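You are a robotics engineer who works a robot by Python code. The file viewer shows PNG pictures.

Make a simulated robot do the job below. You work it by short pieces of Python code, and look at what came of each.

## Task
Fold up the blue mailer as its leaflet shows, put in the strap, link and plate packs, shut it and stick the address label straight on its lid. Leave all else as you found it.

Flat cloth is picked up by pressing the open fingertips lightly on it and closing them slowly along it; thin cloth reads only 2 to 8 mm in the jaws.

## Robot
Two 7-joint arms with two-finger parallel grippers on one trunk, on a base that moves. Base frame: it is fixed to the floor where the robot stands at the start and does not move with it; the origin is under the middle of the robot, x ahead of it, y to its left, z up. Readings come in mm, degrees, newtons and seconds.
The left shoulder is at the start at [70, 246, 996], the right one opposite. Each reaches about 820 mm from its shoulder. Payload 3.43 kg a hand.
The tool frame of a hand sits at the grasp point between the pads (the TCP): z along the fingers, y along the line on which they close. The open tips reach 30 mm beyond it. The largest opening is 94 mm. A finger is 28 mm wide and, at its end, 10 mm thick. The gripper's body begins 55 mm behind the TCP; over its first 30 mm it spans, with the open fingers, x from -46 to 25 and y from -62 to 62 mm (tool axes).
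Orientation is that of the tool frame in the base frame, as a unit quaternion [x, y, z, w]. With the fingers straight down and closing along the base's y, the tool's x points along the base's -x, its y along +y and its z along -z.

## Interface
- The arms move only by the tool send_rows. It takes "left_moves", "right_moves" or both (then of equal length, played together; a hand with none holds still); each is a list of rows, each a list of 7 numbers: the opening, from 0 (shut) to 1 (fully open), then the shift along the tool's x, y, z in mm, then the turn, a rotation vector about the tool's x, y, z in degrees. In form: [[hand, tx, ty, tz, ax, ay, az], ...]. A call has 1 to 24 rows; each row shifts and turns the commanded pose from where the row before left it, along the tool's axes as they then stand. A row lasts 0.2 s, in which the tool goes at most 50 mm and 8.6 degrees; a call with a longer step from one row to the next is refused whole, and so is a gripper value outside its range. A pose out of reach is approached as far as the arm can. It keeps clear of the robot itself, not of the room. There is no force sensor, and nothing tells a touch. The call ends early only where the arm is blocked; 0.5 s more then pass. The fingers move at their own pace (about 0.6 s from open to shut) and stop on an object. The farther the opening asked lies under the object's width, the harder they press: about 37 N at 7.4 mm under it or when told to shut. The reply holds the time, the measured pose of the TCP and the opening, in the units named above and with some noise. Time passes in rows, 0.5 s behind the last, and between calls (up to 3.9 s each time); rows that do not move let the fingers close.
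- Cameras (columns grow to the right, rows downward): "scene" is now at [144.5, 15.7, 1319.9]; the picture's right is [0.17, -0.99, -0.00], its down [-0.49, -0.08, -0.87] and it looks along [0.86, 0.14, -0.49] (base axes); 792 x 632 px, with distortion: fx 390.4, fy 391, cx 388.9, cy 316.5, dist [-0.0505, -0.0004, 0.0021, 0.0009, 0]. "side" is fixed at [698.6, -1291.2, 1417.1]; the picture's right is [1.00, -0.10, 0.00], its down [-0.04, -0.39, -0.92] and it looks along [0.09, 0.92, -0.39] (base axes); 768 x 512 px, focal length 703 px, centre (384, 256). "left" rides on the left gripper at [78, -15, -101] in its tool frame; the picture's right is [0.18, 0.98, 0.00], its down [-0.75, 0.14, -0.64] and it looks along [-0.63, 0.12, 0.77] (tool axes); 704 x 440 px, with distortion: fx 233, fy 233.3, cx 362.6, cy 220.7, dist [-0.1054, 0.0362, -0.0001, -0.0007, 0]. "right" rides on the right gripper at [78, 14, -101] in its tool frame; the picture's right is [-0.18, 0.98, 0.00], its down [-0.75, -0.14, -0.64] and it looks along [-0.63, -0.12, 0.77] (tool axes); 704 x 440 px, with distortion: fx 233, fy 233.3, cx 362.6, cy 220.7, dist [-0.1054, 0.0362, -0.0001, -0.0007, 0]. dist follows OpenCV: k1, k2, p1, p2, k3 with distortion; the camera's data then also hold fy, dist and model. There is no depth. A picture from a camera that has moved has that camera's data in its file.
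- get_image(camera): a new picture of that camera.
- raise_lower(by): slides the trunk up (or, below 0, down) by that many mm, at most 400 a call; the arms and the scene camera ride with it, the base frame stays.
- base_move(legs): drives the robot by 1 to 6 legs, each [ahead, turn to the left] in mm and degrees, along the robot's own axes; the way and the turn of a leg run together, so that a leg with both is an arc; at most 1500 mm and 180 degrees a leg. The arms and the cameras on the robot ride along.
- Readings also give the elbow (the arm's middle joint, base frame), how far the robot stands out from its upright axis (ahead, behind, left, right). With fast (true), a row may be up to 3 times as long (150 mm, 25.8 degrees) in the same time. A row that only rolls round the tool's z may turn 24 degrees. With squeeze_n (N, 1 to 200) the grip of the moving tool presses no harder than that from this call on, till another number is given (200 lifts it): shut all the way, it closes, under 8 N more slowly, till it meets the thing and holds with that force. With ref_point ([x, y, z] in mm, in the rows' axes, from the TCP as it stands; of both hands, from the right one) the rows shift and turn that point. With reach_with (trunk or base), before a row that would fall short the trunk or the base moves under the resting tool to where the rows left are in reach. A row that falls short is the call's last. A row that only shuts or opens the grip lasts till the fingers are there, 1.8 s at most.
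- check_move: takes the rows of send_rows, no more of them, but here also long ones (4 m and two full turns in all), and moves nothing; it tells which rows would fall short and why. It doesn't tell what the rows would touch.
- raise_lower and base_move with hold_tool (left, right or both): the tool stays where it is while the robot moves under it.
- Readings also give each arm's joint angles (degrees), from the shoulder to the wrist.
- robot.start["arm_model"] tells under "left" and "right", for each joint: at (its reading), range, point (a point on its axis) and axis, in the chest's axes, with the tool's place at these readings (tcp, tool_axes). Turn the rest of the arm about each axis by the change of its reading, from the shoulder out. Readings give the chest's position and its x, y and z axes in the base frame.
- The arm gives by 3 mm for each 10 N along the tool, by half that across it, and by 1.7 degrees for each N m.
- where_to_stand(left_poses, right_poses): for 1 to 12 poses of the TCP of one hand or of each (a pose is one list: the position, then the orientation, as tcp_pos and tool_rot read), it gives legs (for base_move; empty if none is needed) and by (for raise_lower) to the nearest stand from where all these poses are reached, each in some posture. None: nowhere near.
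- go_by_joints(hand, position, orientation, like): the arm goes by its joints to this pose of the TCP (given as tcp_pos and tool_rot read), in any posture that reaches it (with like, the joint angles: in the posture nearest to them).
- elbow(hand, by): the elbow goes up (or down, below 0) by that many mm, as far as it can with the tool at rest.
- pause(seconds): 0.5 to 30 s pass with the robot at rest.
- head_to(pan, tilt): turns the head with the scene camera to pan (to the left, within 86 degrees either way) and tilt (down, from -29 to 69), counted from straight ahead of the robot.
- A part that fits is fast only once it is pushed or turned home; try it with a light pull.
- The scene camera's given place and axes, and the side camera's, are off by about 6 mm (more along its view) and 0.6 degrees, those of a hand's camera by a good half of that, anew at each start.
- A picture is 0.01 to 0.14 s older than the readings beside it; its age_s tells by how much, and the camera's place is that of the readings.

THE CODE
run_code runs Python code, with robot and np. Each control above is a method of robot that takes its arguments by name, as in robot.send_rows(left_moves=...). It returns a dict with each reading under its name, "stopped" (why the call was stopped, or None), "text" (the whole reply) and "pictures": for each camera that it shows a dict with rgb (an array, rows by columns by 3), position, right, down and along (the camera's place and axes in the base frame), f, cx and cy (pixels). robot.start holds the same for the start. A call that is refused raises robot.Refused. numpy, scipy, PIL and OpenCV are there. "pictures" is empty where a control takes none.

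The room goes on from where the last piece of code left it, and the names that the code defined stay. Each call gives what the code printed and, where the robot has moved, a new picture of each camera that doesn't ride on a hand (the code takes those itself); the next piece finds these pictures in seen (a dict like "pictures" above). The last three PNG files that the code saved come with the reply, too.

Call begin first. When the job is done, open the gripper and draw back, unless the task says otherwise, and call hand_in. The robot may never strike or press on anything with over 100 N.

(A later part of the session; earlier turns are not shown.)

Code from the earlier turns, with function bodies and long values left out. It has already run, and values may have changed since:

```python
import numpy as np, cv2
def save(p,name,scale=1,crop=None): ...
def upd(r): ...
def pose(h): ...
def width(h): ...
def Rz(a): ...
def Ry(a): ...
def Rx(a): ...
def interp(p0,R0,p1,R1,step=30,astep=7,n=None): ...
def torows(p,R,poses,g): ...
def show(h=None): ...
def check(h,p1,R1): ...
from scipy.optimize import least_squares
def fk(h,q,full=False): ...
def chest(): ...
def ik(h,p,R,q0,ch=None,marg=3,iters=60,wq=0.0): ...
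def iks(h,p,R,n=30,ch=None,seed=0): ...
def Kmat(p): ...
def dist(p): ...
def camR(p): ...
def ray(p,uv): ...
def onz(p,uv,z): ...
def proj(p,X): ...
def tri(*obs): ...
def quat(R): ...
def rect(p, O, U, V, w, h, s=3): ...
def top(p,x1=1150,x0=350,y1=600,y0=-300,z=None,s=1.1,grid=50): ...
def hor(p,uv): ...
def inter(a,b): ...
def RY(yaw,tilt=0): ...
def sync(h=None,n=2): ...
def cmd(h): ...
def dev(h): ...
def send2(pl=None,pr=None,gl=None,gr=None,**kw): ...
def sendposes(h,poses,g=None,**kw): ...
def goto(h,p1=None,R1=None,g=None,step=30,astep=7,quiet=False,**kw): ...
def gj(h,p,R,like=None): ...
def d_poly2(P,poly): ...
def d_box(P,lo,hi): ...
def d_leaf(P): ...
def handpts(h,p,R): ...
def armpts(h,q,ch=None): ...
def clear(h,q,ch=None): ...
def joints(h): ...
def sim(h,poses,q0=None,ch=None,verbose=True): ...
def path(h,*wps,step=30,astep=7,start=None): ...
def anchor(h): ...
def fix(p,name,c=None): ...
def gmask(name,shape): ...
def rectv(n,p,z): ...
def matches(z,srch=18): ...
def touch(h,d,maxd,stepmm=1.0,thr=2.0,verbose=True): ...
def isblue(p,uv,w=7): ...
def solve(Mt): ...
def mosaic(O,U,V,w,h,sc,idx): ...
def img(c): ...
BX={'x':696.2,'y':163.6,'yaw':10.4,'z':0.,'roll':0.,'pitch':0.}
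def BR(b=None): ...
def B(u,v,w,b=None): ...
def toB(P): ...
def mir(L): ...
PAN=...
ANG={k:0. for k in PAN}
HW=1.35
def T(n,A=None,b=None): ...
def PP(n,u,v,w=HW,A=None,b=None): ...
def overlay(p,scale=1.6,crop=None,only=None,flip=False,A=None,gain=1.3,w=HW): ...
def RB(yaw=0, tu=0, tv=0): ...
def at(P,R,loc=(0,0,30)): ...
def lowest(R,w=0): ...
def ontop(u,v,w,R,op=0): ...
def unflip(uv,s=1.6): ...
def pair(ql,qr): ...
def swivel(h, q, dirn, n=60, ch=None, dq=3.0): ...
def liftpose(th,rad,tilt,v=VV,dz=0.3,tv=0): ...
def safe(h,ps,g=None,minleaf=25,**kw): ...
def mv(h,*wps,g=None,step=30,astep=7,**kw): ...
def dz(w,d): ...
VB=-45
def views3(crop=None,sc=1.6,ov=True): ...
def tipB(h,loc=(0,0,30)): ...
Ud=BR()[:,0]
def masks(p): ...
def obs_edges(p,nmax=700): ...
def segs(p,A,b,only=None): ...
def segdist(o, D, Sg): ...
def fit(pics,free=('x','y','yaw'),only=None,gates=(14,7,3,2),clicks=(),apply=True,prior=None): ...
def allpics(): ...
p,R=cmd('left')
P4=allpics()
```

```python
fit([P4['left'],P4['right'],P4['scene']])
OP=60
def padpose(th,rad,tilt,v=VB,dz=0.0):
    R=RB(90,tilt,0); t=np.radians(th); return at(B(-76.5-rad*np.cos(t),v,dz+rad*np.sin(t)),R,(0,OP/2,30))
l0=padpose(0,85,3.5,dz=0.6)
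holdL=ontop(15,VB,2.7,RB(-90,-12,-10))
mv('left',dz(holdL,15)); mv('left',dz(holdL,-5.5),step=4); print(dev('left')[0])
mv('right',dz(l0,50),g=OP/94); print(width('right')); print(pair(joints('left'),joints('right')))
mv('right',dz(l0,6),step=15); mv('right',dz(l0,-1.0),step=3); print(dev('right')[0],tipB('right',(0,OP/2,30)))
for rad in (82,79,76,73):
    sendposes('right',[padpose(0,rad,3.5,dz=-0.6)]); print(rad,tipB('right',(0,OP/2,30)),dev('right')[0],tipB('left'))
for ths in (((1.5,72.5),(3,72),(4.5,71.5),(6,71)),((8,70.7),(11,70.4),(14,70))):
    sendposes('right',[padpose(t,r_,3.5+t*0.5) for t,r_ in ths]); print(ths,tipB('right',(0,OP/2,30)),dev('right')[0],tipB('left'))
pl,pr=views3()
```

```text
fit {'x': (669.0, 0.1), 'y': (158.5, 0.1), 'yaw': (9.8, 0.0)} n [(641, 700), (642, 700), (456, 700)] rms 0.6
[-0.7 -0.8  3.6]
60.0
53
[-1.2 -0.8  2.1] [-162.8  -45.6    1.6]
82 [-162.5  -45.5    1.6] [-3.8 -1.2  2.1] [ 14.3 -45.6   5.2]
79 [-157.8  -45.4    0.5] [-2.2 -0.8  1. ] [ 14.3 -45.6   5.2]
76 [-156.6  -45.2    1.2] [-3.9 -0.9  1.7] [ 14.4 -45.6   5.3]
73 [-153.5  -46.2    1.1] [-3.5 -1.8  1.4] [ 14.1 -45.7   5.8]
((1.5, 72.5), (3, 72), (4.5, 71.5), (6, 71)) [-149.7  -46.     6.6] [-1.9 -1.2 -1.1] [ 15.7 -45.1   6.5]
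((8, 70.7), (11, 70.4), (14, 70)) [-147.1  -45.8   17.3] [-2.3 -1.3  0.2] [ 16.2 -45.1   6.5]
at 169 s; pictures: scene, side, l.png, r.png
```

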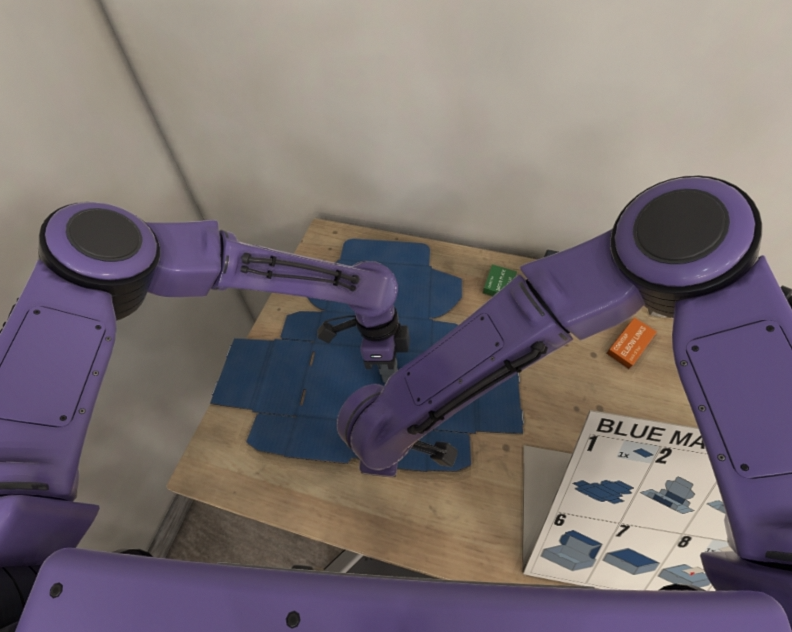

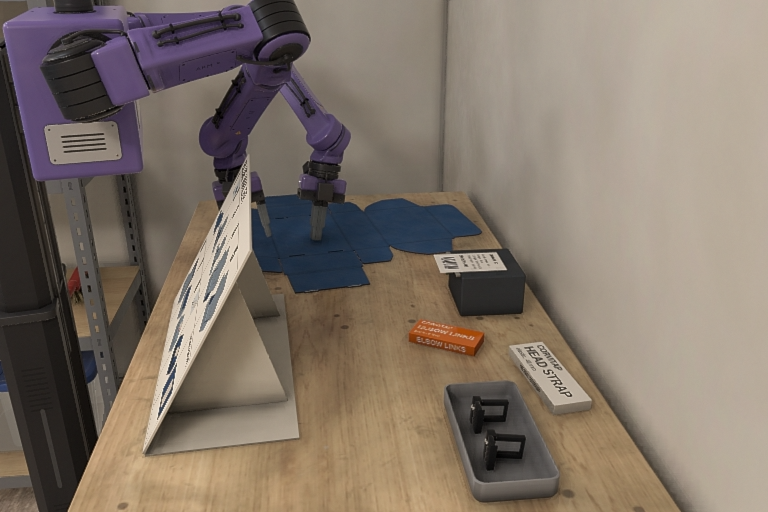

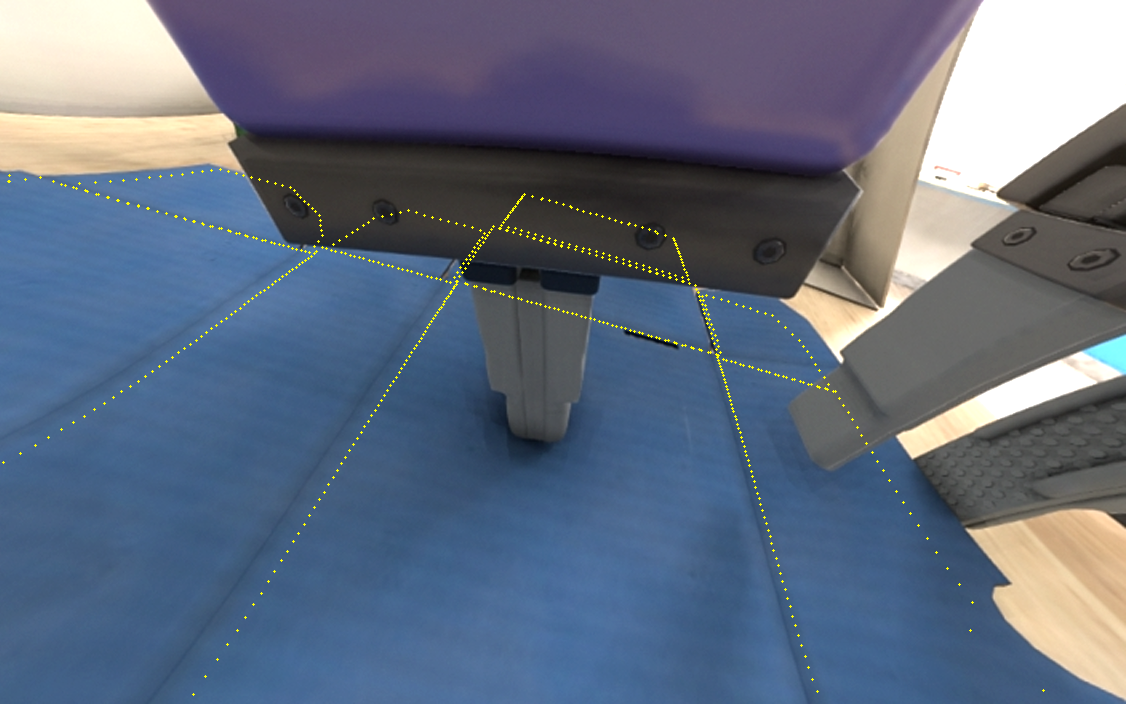

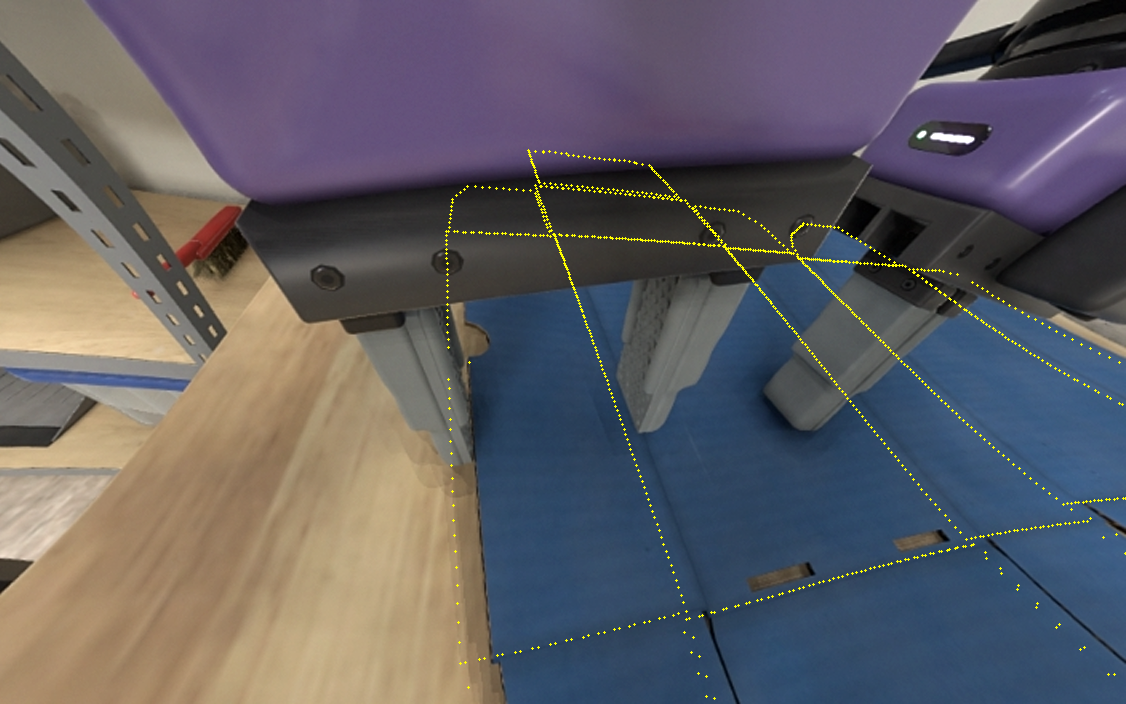

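```python
ANG['F']=13; BX['x']+=5; BX['y']+=1
fit([pl,pr,img('scene')],free=('x','y','yaw','F'))
def polarF(h,loc):
    t=tipB(h,loc); return round(float(np.degrees(np.arctan2(t[2],-76.5-t[0]))),1),round(float(np.hypot(t[2],-76.5-t[0])),1)
print(polarF('right',(0,OP/2,30)))
p,R=cmd('right'); t=toB(p+R@[0,OP/2,30]); r0=np.hypot(t[2],-76.5-t[0]); print(r0)
for ths in ((16,19,22,25),(28,31,34,37),(41,45,50)):
    sendposes('right',[padpose(t,r0-(t-14)*0.08,min(3.5+t*0.5,25)) for t in ths]); print(ths,polarF('right',(0,OP/2,30)),dev('right')[0],tipB('left'))
ANG['F']=50
pl,pr=views3()
```

```text
fit {'x': (675.7, 0.1), 'y': (162.2, 0.1), 'yaw': (9.6, 0.0), 'F': (12.5, 0.1)} n [(543, 619), (384, 700), (456, 700)] rms 0.72
(12.6, 79.6)
76.83538716023153
(16, 19, 22, 25) (25.5, 76.3) [ 0.2 -0.3  0.7] [  9.4 -47.6   6.9]
(28, 31, 34, 37) (36.5, 75.1) [-0.5 -0.1 -0.5] [  9.4 -47.6   6.9]
(41, 45, 50) (49.1, 73.7) [-0.8  0.8 -0.9] [  9.4 -47.5   6.8]
at 173 s; pictures: scene, side, l.png, r.png
```

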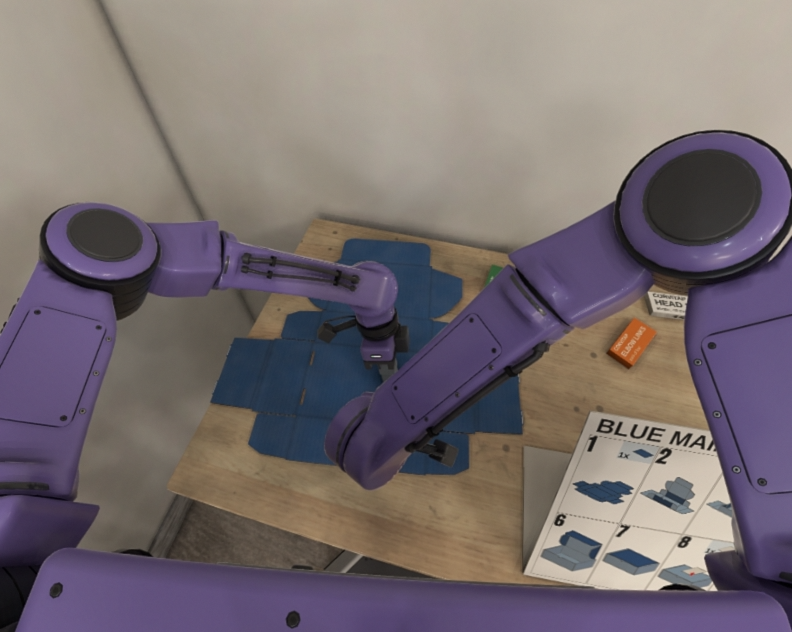

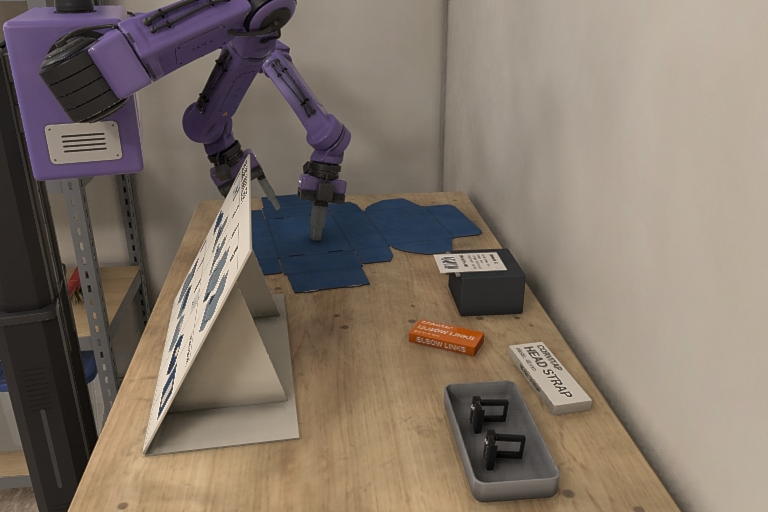

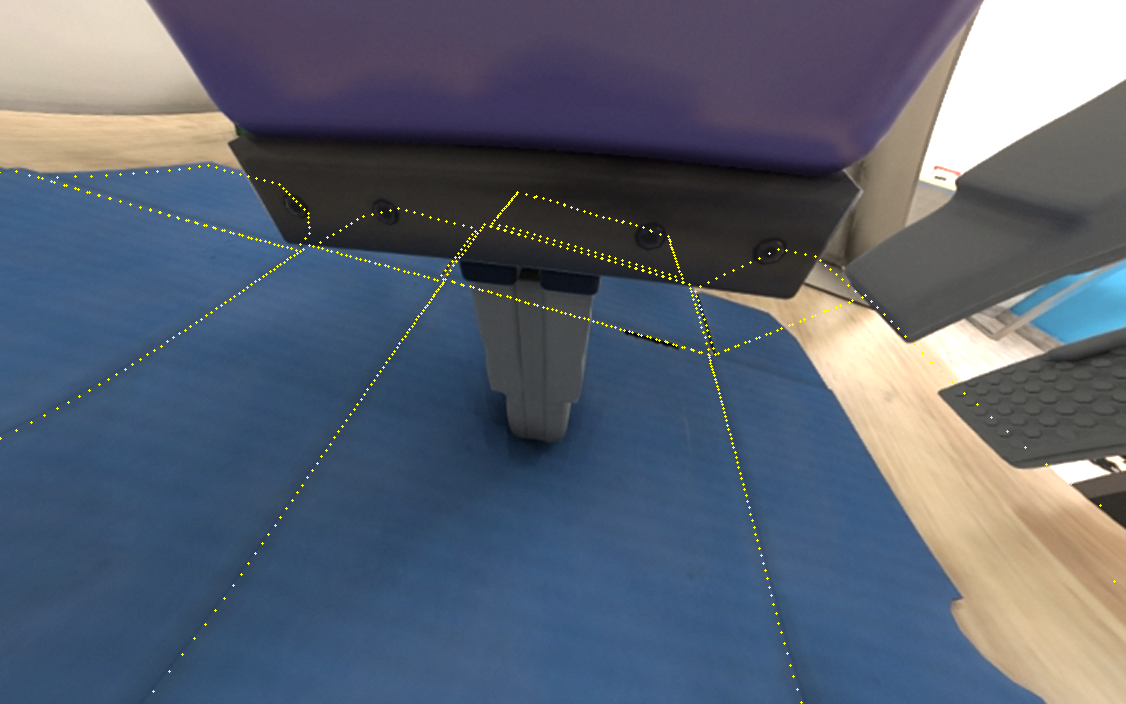

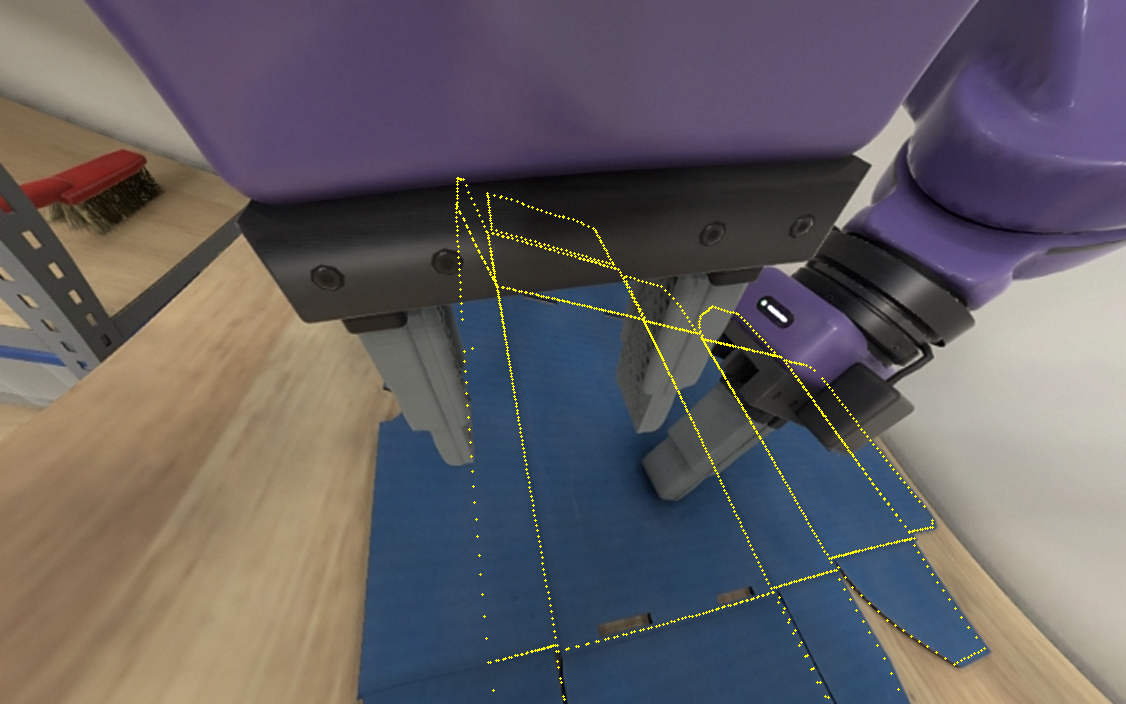

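```python
ANG['F']=1
fit([pl,pr,img('scene')],free=('x','y','yaw','F'))
OP=88
l0=padpose(0,85,2.2,dz=0.4)
mv('right',dz(l0,45),g=OP/94)
mv('left',(cmd('left')[0]+[0,0,20],None))
holdL=ontop(45,VB,2.7,RB(-90,-15,-10))
mv('left',dz(holdL,15)); mv('left',dz(holdL,-6.5),step=4); print(dev('left')[0]); print(pair(joints('left'),joints('right')))
mv('right',dz(l0,6),step=15); mv('right',dz(l0,-2.0),step=3); print(dev('right')[0],tipB('right',(0,OP/2,30)))
ps=[padpose(0,r_,2.2,dz=-1.2) for r_ in (82,79,76,73,71.5)]
TH=[1.5,3.5,6,9,13,17,21,25,30,35,40,45,50]
ps+=[padpose(t,71-t*0.27,2.2) for t in TH]
q,_,_=sim('right',ps); print(pair(joints('left'),q))
if pair(joints('left'),q)>15:
    sendposes('right',ps); print(polarF('right',(0,OP/2,30)),dev('right')[0],tipB('left'))
pl,pr=views3()
```

```text
fit {'x': (676.5, 0.1), 'y': (162.3, 0.1), 'yaw': (9.4, 0.0), 'F': (-0.0, 0.1)} n [(547, 700), (536, 700), (452, 700)] rms 0.65
[-0.4  1.1  5.7]
71
[0.9 0.2 1.1] [-160.5  -44.7   -0.6]
sim right err 0.1 q [102, 5, 56, 105, -70, -65, 27] {'leaf': 79}
26
(48.9, 56.9) [-0.5 -0.6 -1. ] [ 48.7 -44.3   4.5]
at 184 s; pictures: scene, side, l.png, r.png
```

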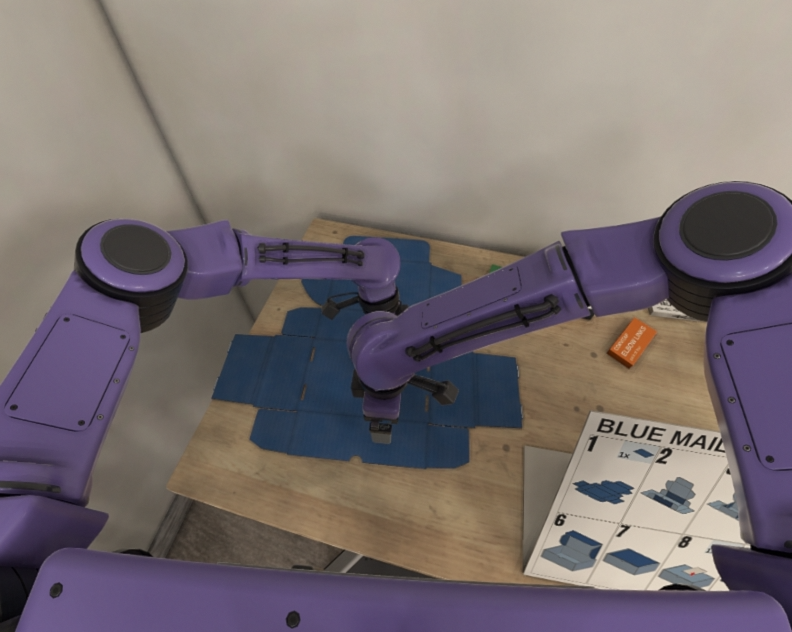

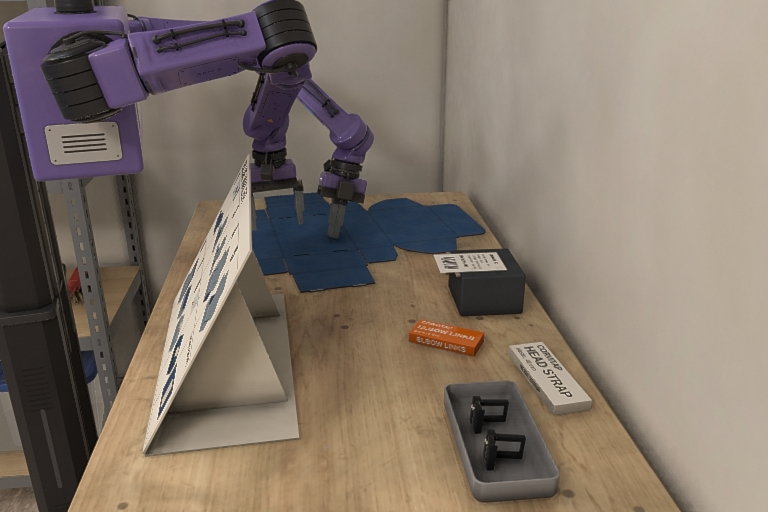

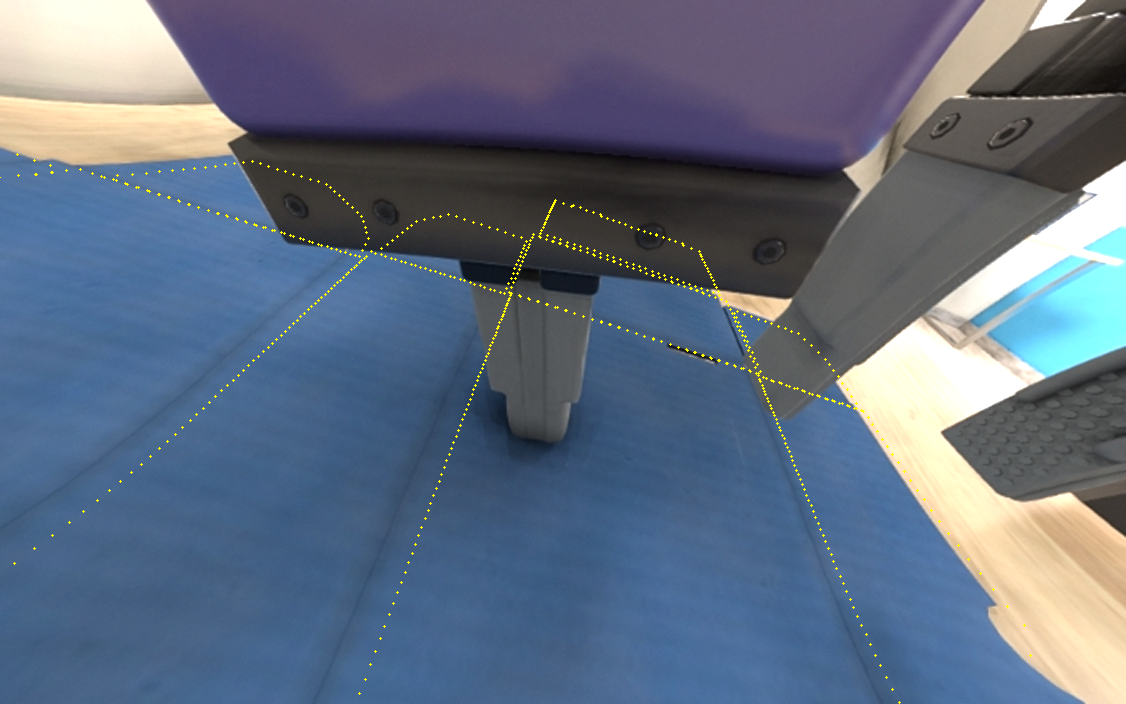

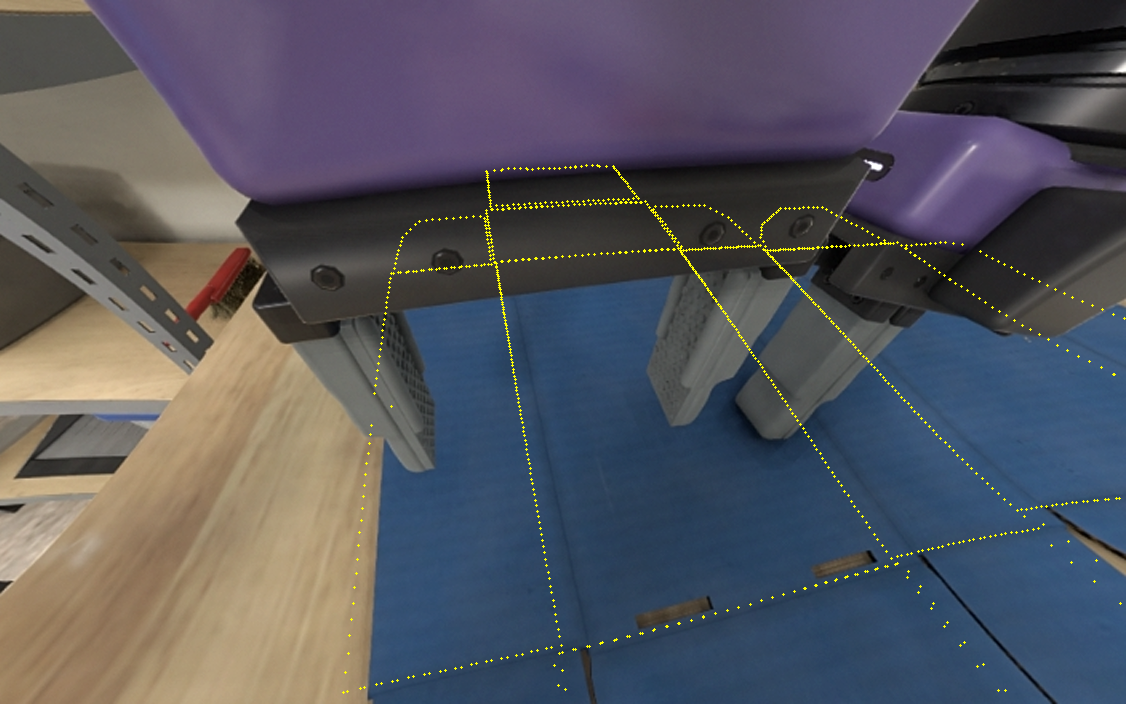

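```python
ANG['F']=0; BX['x']+=9
mv('right',(cmd('right')[0]+[-10,0,60],None),([560,0,1120],RB(40)))
mv('left',(cmd('left')[0]+[0,0,70],RB(-60)),g=1)
P4=allpics(); fit([P4['left'],P4['right'],P4['scene']],free=('x','y','yaw','F'),gates=(20,10,5,2))
R0=RB(0); w0=ontop(30,0,2.7,R0,94)
mv('left',dz(w0,40),dz(w0,10)); mv('left',dz(w0,-3.5),step=4); print(dev('left'))
b0=dict(BX); tgt=dict(BX,x=600,y=172,yaw=3)
def carry(h,b0,b1,p=None,R=None):
    p,R=cmd(h) if p is None else (p,R)
    D=BR(b1)@BR(b0).T; return (D@(p-B(0,0,0,b0))+B(0,0,0,b1),D@R)
mv('left',carry('left',b0,tgt),step=6,astep=1); print(dev('left')); BX.update(tgt)
P4=allpics(); fit([P4['left'],P4['right'],P4['scene']],gates=(25,14,7,3,2)); show()
```

```text
fit {'x': (684.0, 0.1), 'y': (164.6, 0.1), 'yaw': (9.8, 0.0), 'F': (0.2, 0.1)} n [(627, 700), (590, 700), (364, 700)] rms 0.75
(array([-0. , -2.3,  3.7]), array([ 0. ,  0. , -0.3]))
(array([ 0.5, -2.5,  3.8]), array([ 0.1, -0.1, -0. ]))
fit {'x': (588.6, 0.2), 'y': (148.7, 0.2), 'yaw': (5.8, 0.1)} n [(94, 700), (106, 700), (105, 700)] rms 1.1
left [630.5 171.1 883. ] z [0.0, 0.0, -1.0] y [-0.05, 1.0, 0.0] w 93.8 J [122, -8, 22, 110, -43, -22, 61] elb [534.5, 258.2, 1382.8]
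right [ 560.3   -1.2 1118. ] z [0.0, 0.0, -1.0] y [-0.76, 0.65, 0.0] w 87.9 J [141, 29, 60, 135, -36, -73, 68] elb [576.3, -304.8, 1449.8]
t 196.0 chest [257.2, -0.7, 1252.0] base [256.0, 1.5, 12.2]
at 196 s; pictures: scene, side
```

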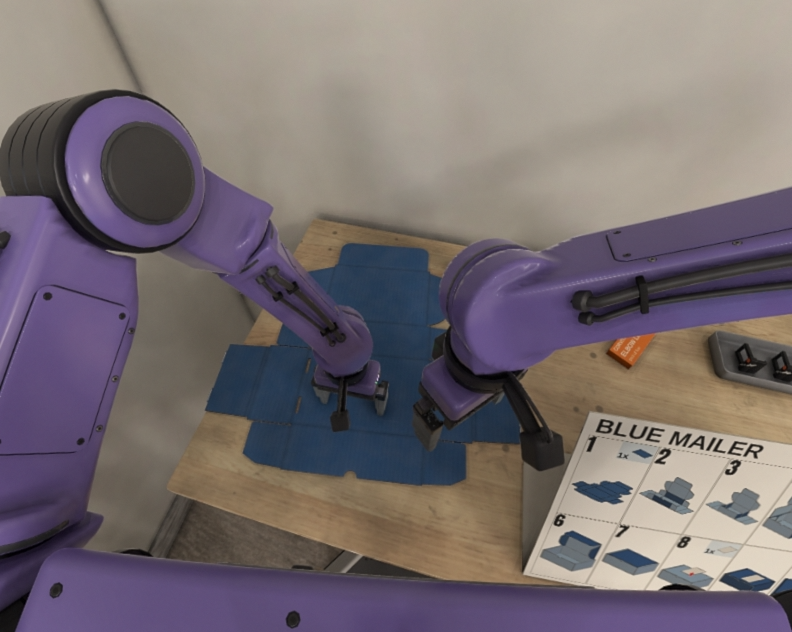

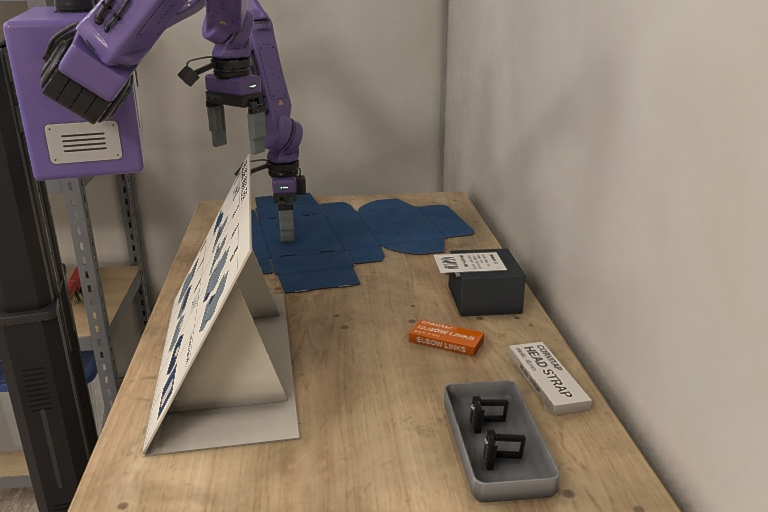

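```python
def score(E,A,b,only=None,gate=4):
    s=0
    for p,D in E:
        d,_=segdist(np.array(p['position']),D,segs(p,A,b,only)); s+=np.minimum(d.min(1)*p['f'],gate).mean()
    return s/len(E)
def search(pics,rng,n=300,only=None,gate=10,seed=0):
    E=[(p,ray(p,obs_edges(p,150))) for p in pics]; rs=np.random.RandomState(seed)
    best=(score(E,ANG,BX,only,gate),dict(BX),dict(ANG))
    for ph,sc in enumerate((1,.4,.15)):
        c=best
        for i in range(n//3):
            b=dict(c[1]); A=dict(c[2])
            for k,r in rng.items():
                if len(rng)<=3 or rs.rand()<3/len(rng): (b if k in b else A)[k]+=rs.uniform(-r,r)*sc
            s=score(E,A,b,only,gate)
            if s<best[0]:
                best=(s,b,A)
                if len(rng)>3: c=best
    BX.update(best[1]); ANG.update(best[2]); return best[0]
mv('left',(cmd('left')[0]+[0,0,100],None))
P4=allpics(); BX.update(x=655,y=168,yaw=8)
print(search([P4['scene'],P4['left']],dict(x=25,y=15,yaw=5)))
fit([P4['left'],P4['right'],P4['scene']])
save(top(P4['scene'],x1=1120,x0=380,y1=500,y0=-300,z=852,s=1.2),'a')
```

```text
3.032116222093223
fit {'x': (659.2, 0.1), 'y': (161.7, 0.1), 'yaw': (9.4, 0.0)} n [(543, 700), (607, 700), (411, 700)] rms 0.8
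at 197 s; pictures: scene, side, a.png
```

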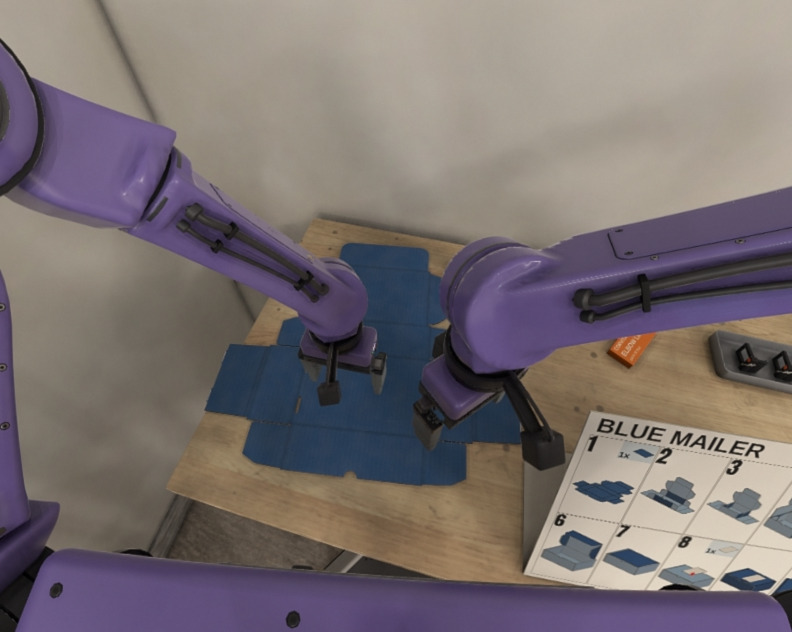

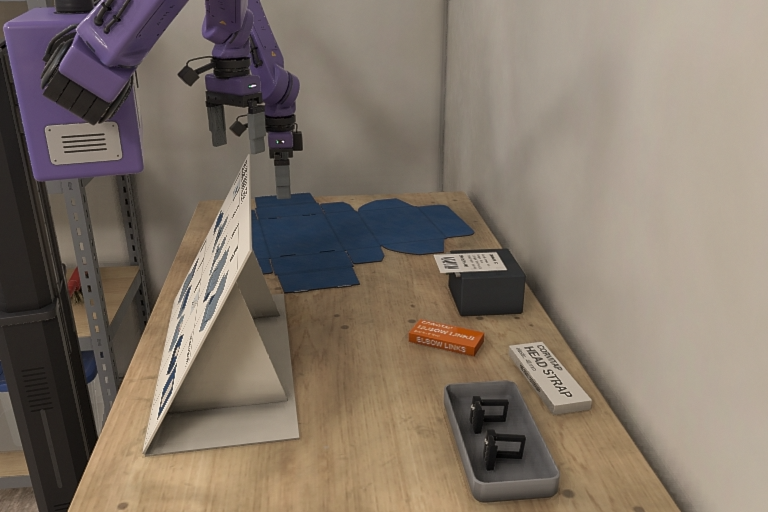

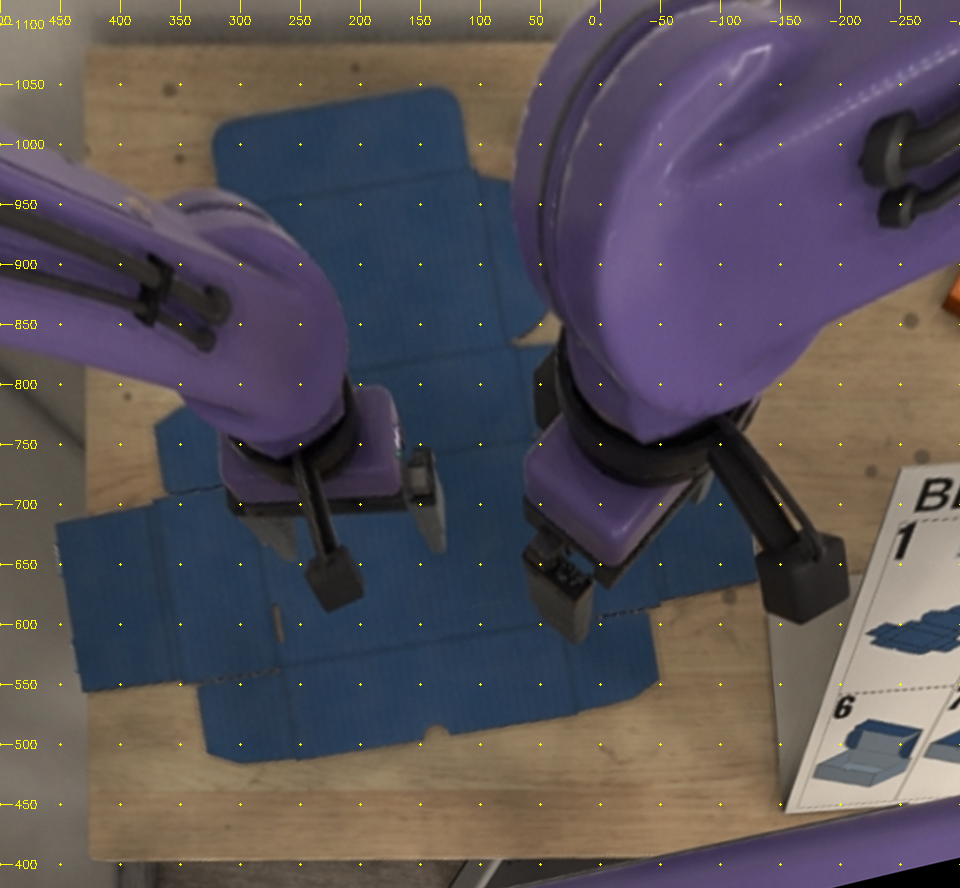

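```python
def both(wl,wr,gl=None,gr=None,step=30,astep=7,chk=True,minleaf=25,**kw):
    # wl, wr: lists of waypoints of equal length
    pl_,pr_=[],[]; a=cmd('left'); b=cmd('right')
    for x,y in zip(wl,wr):
        x=(a[0] if x[0] is None else np.array(x[0],float),a[1] if x[1] is None else x[1]); y=(b[0] if y[0] is None else np.array(y[0],float),b[1] if y[1] is None else y[1])
        n=max(len(interp(*a,*x,step,astep)),len(interp(*b,*y,step,astep))); pl_+=interp(*a,*x,n=n); pr_+=interp(*b,*y,n=n); a,b=x,y
    for h,ps in(('left',pl_),('right',pr_)):
        q,e,w=sim(h,ps,verbose=False)
        if chk and (e>3 or w['leaf']<minleaf or w['shelf']<20 or w['table']<3 or w['disp']<5): print('REFUSE',h,e,np.round(q),w); raise RuntimeError('unsafe')
    if not send2(pl_,pr_,gl,gr,**kw): raise RuntimeError('stopped')
R0=RB(0)
wl=at(B(73+14+7,228,0.3),R0); wr=at(B(73+14+7,-228,0.3),R0)
b0=dict(BX); tgt=dict(BX,x=528,y=168,yaw=2)
el=carry('left',b0,tgt,*at(B(73+14,228,0.3),R0)); er=carry('right',b0,tgt,*at(B(73+14,-228,0.3),R0))
sim('left',path('left',dz(wl,80),wl,el)); sim('right',path('right',dz(wr,120),wr,er))
```

```text
sim left err 0.0 q [125, 28, 4, 111, -53, -25, 33] {}
sim right err 0.0 q [118, 13, 27, 124, -85, -34, 116] {'leaf': 15, 'disp': 50}
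at 197 s; pictures: none, as the robot has not moved
```

```python
Rr=RB(0,0,-7)
wr=ontop(73+14+7,-217,-0.6,Rr); er=carry('right',b0,tgt,*ontop(73+14,-217,-0.6,Rr)); wl=ontop(73+14+7,228,-0.3,R0); el=carry('left',b0,tgt,*ontop(73+14,228,-0.3,R0))
q,e,w=sim('right',path('right',dz(wr,120),wr,er))
both([dz(wl,90),dz(wl,10)],[dz(wr,120),dz(wr,10)],0,0)
both([wl],[wr],step=3); print(tipB('left'),tipB('right'))
mid=dict(BX,x=620,y=165,yaw=6)
both([carry('left',b0,mid,*ontop(73+14,228,-0.3,R0))],[carry('right',b0,mid,*ontop(73+14,-217,-0.6,Rr))],step=6); BX.update(mid); print(tipB('left'),tipB('right'))
P4=allpics(); fit([P4['left'],P4['right'],P4['scene']],gates=(20,10,5,2)); save(overlay(P4['left'],flip=True),'l'); save(overlay(P4['right'],flip=True),'r')
```

```text
sim right err 0.0 q [118, 5, 29, 119, -72, -40, 114] {'leaf': 40, 'table': 77, 'disp': 73}
[ 92.8 227.2   0.6] [  94.7 -217.8    0.9]
[ 85.7 227.4  -0.4] [  88.  -218.2    1.4]
fit {'x': (620.1, 0.0), 'y': (161.0, 0.1), 'yaw': (6.4, 0.0)} n [(550, 700), (481, 697), (510, 700)] rms 0.86
at 205 s; pictures: scene, side, l.png, r.png
```

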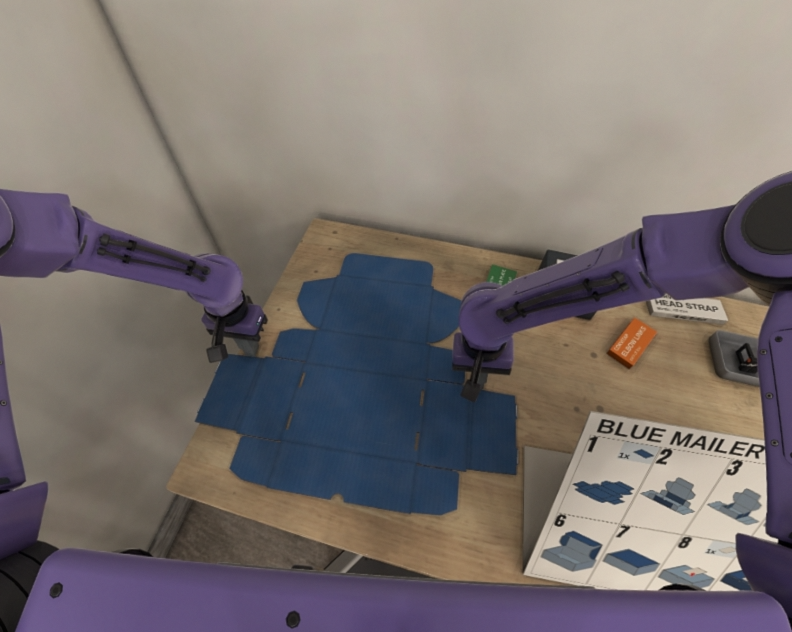

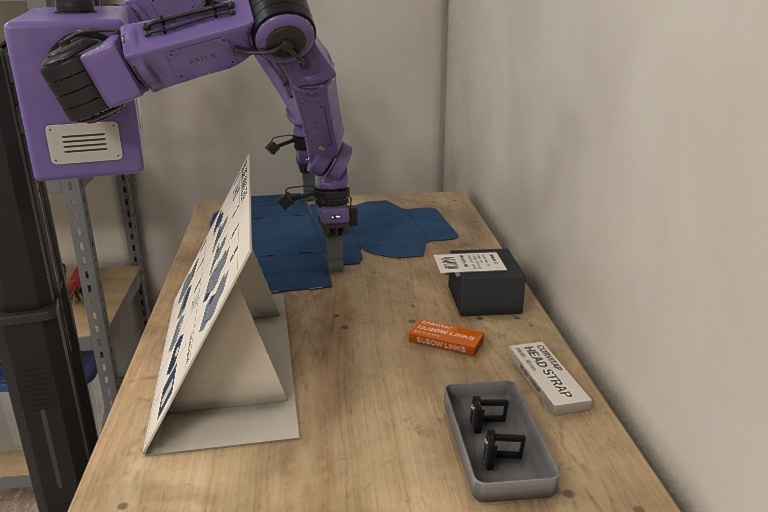

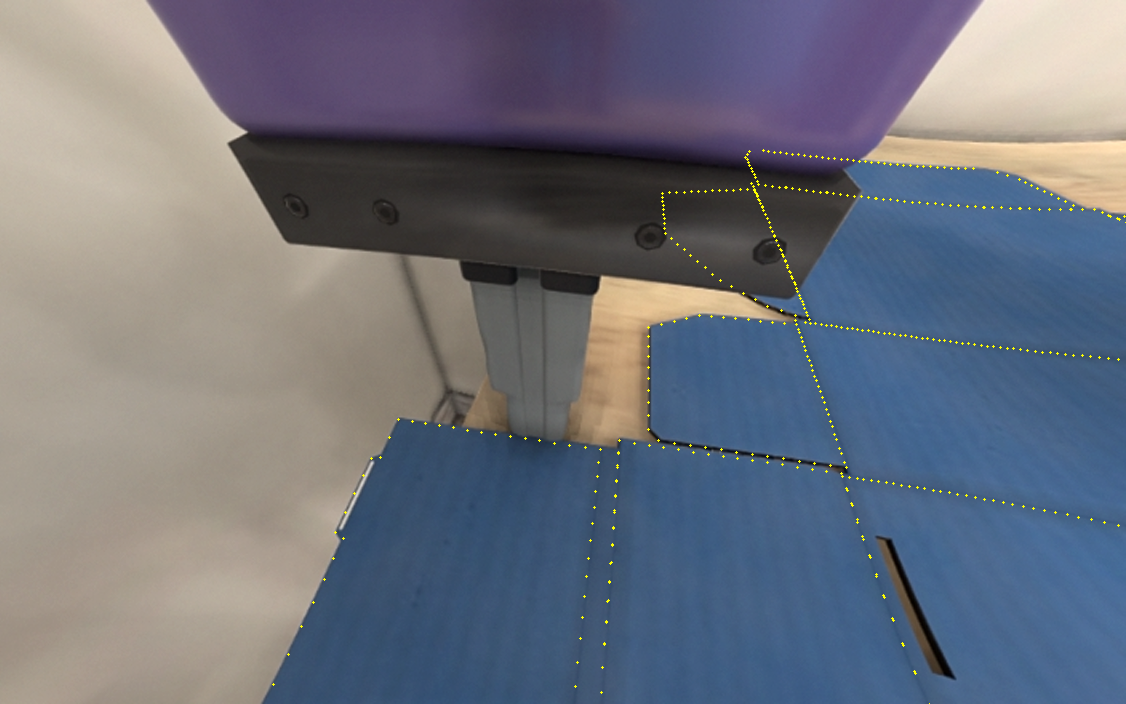

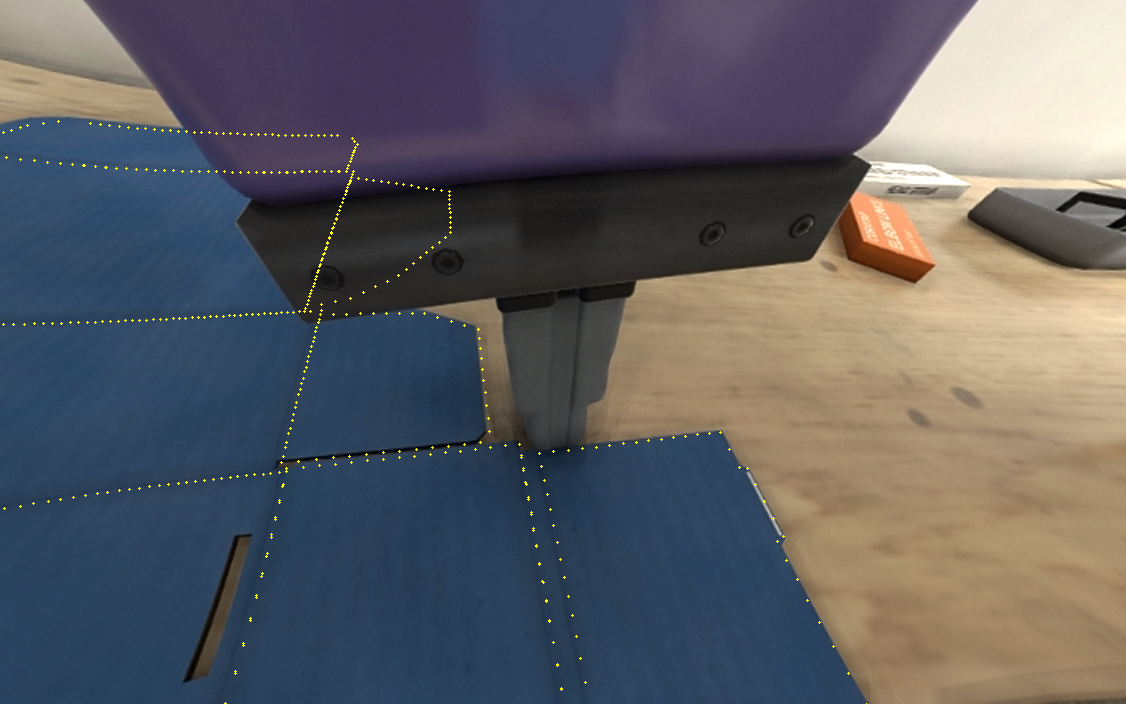

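```python
b0=dict(BX); tgt=dict(BX,x=522,y=163,yaw=3)
both([carry('left',b0,tgt)],[carry('right',b0,tgt)],step=7); BX.update(tgt); print(tipB('left'),tipB('right'),clear('right',joints('right')))
pl_,pr_=cmd('left'),cmd('right')
both([(pl_[0]+[6,0,0],None),(pl_[0]+[10,-20,130],None)],[(pr_[0]+[6,0,0],None),(pr_[0]+[30,60,130],RB(0))],step=20)
P4=allpics(); fit([P4['left'],P4['right'],P4['scene']],free=('x','y','yaw','F'),gates=(20,10,5,2)); show()
```

```text
[ 90.5 230.4   0.2] [  85.7 -214.6    0.7] {'leaf': 38, 'shelf': 506, 'wallL': 748, 'wallB': 395, 'table': 78, 'disp': 209}
fit {'x': (522.2, 0.1), 'y': (162.0, 0.1), 'yaw': (2.6, 0.0), 'F': (-1.8, 1.4)} n [(613, 700), (689, 700), (482, 700)] rms 0.83
left [ 610.2  379.  1010.7] z [0.0, -0.0, -1.0] y [-0.05, 1.0, -0.0] w 0.2 J [149, 31, 4, 121, -40, -44, 34] elb [392.3, 430.7, 1450.8]
right [ 648.5   18.2 1010.6] z [0.0, 0.0, -1.0] y [-0.05, 1.0, 0.0] w 0.2 J [131, 16, 43, 120, -49, -54, 100] elb [614.5, -236.4, 1418.2]
t 211.3 chest [257.6, -0.5, 1251.3] base [256.0, 1.5, 12.2]
at 211 s; pictures: scene, side
```

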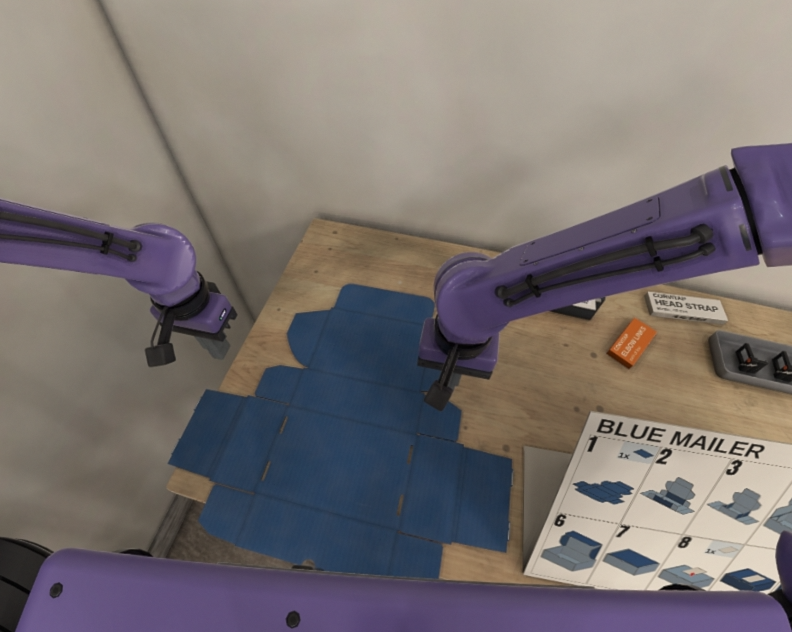

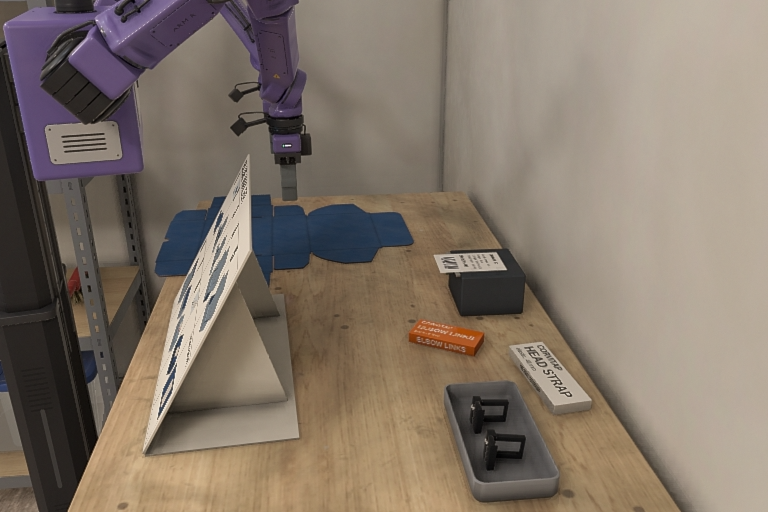

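```python
ANG['F']=0
mv('left',([700,250,1020],RB(-45)))
mv('right',([680,60,1050],RB(70)))
r=upd(robot.elbow(hand='left',by=40)); show()
def chest_after(ahead,turn=0,up=0):
    c,C=chest(); return c+C[:,0]*ahead+[0,0,up], Rz(turn)@C
for d in (-50,-100,-150,-220):
    print(d,clear('left',joints('left'),chest_after(d)),clear('right',joints('right'),chest_after(d))['leaf'])
```

```text
left [ 701.1  248.8 1019.2] z [-0.0, 0.0, -1.0] y [0.67, 0.74, -0.0] w 0.2 J [138, 8, 21, 105, -18, -47, -7] elb [477.4, 327.0, 1447.2]
right [ 680.9   60.3 1050.8] z [-0.01, 0.0, -1.0] y [-0.95, 0.3, 0.01] w 0.2 J [118, 20, 61, 108, -47, -78, 37] elb [645.0, -252.2, 1367.8]
t 217.0 chest [258.1, -0.3, 1251.4] base [256.0, 1.5, 12.2]
-50 {'leaf': 295, 'shelf': 66, 'wallL': 400, 'wallB': 360, 'table': 225, 'disp': 397} 89
-100 {'leaf': 278, 'shelf': 53, 'wallL': 411, 'wallB': 409, 'table': 225, 'disp': 420} 86
-150 {'leaf': 267, 'shelf': 47, 'wallL': 421, 'wallB': 458, 'table': 225, 'disp': 447} 103
-220 {'leaf': 261, 'shelf': 38, 'wallL': 436, 'wallB': 526, 'table': 225, 'disp': 486} 118
at 217 s; pictures: scene, side
```

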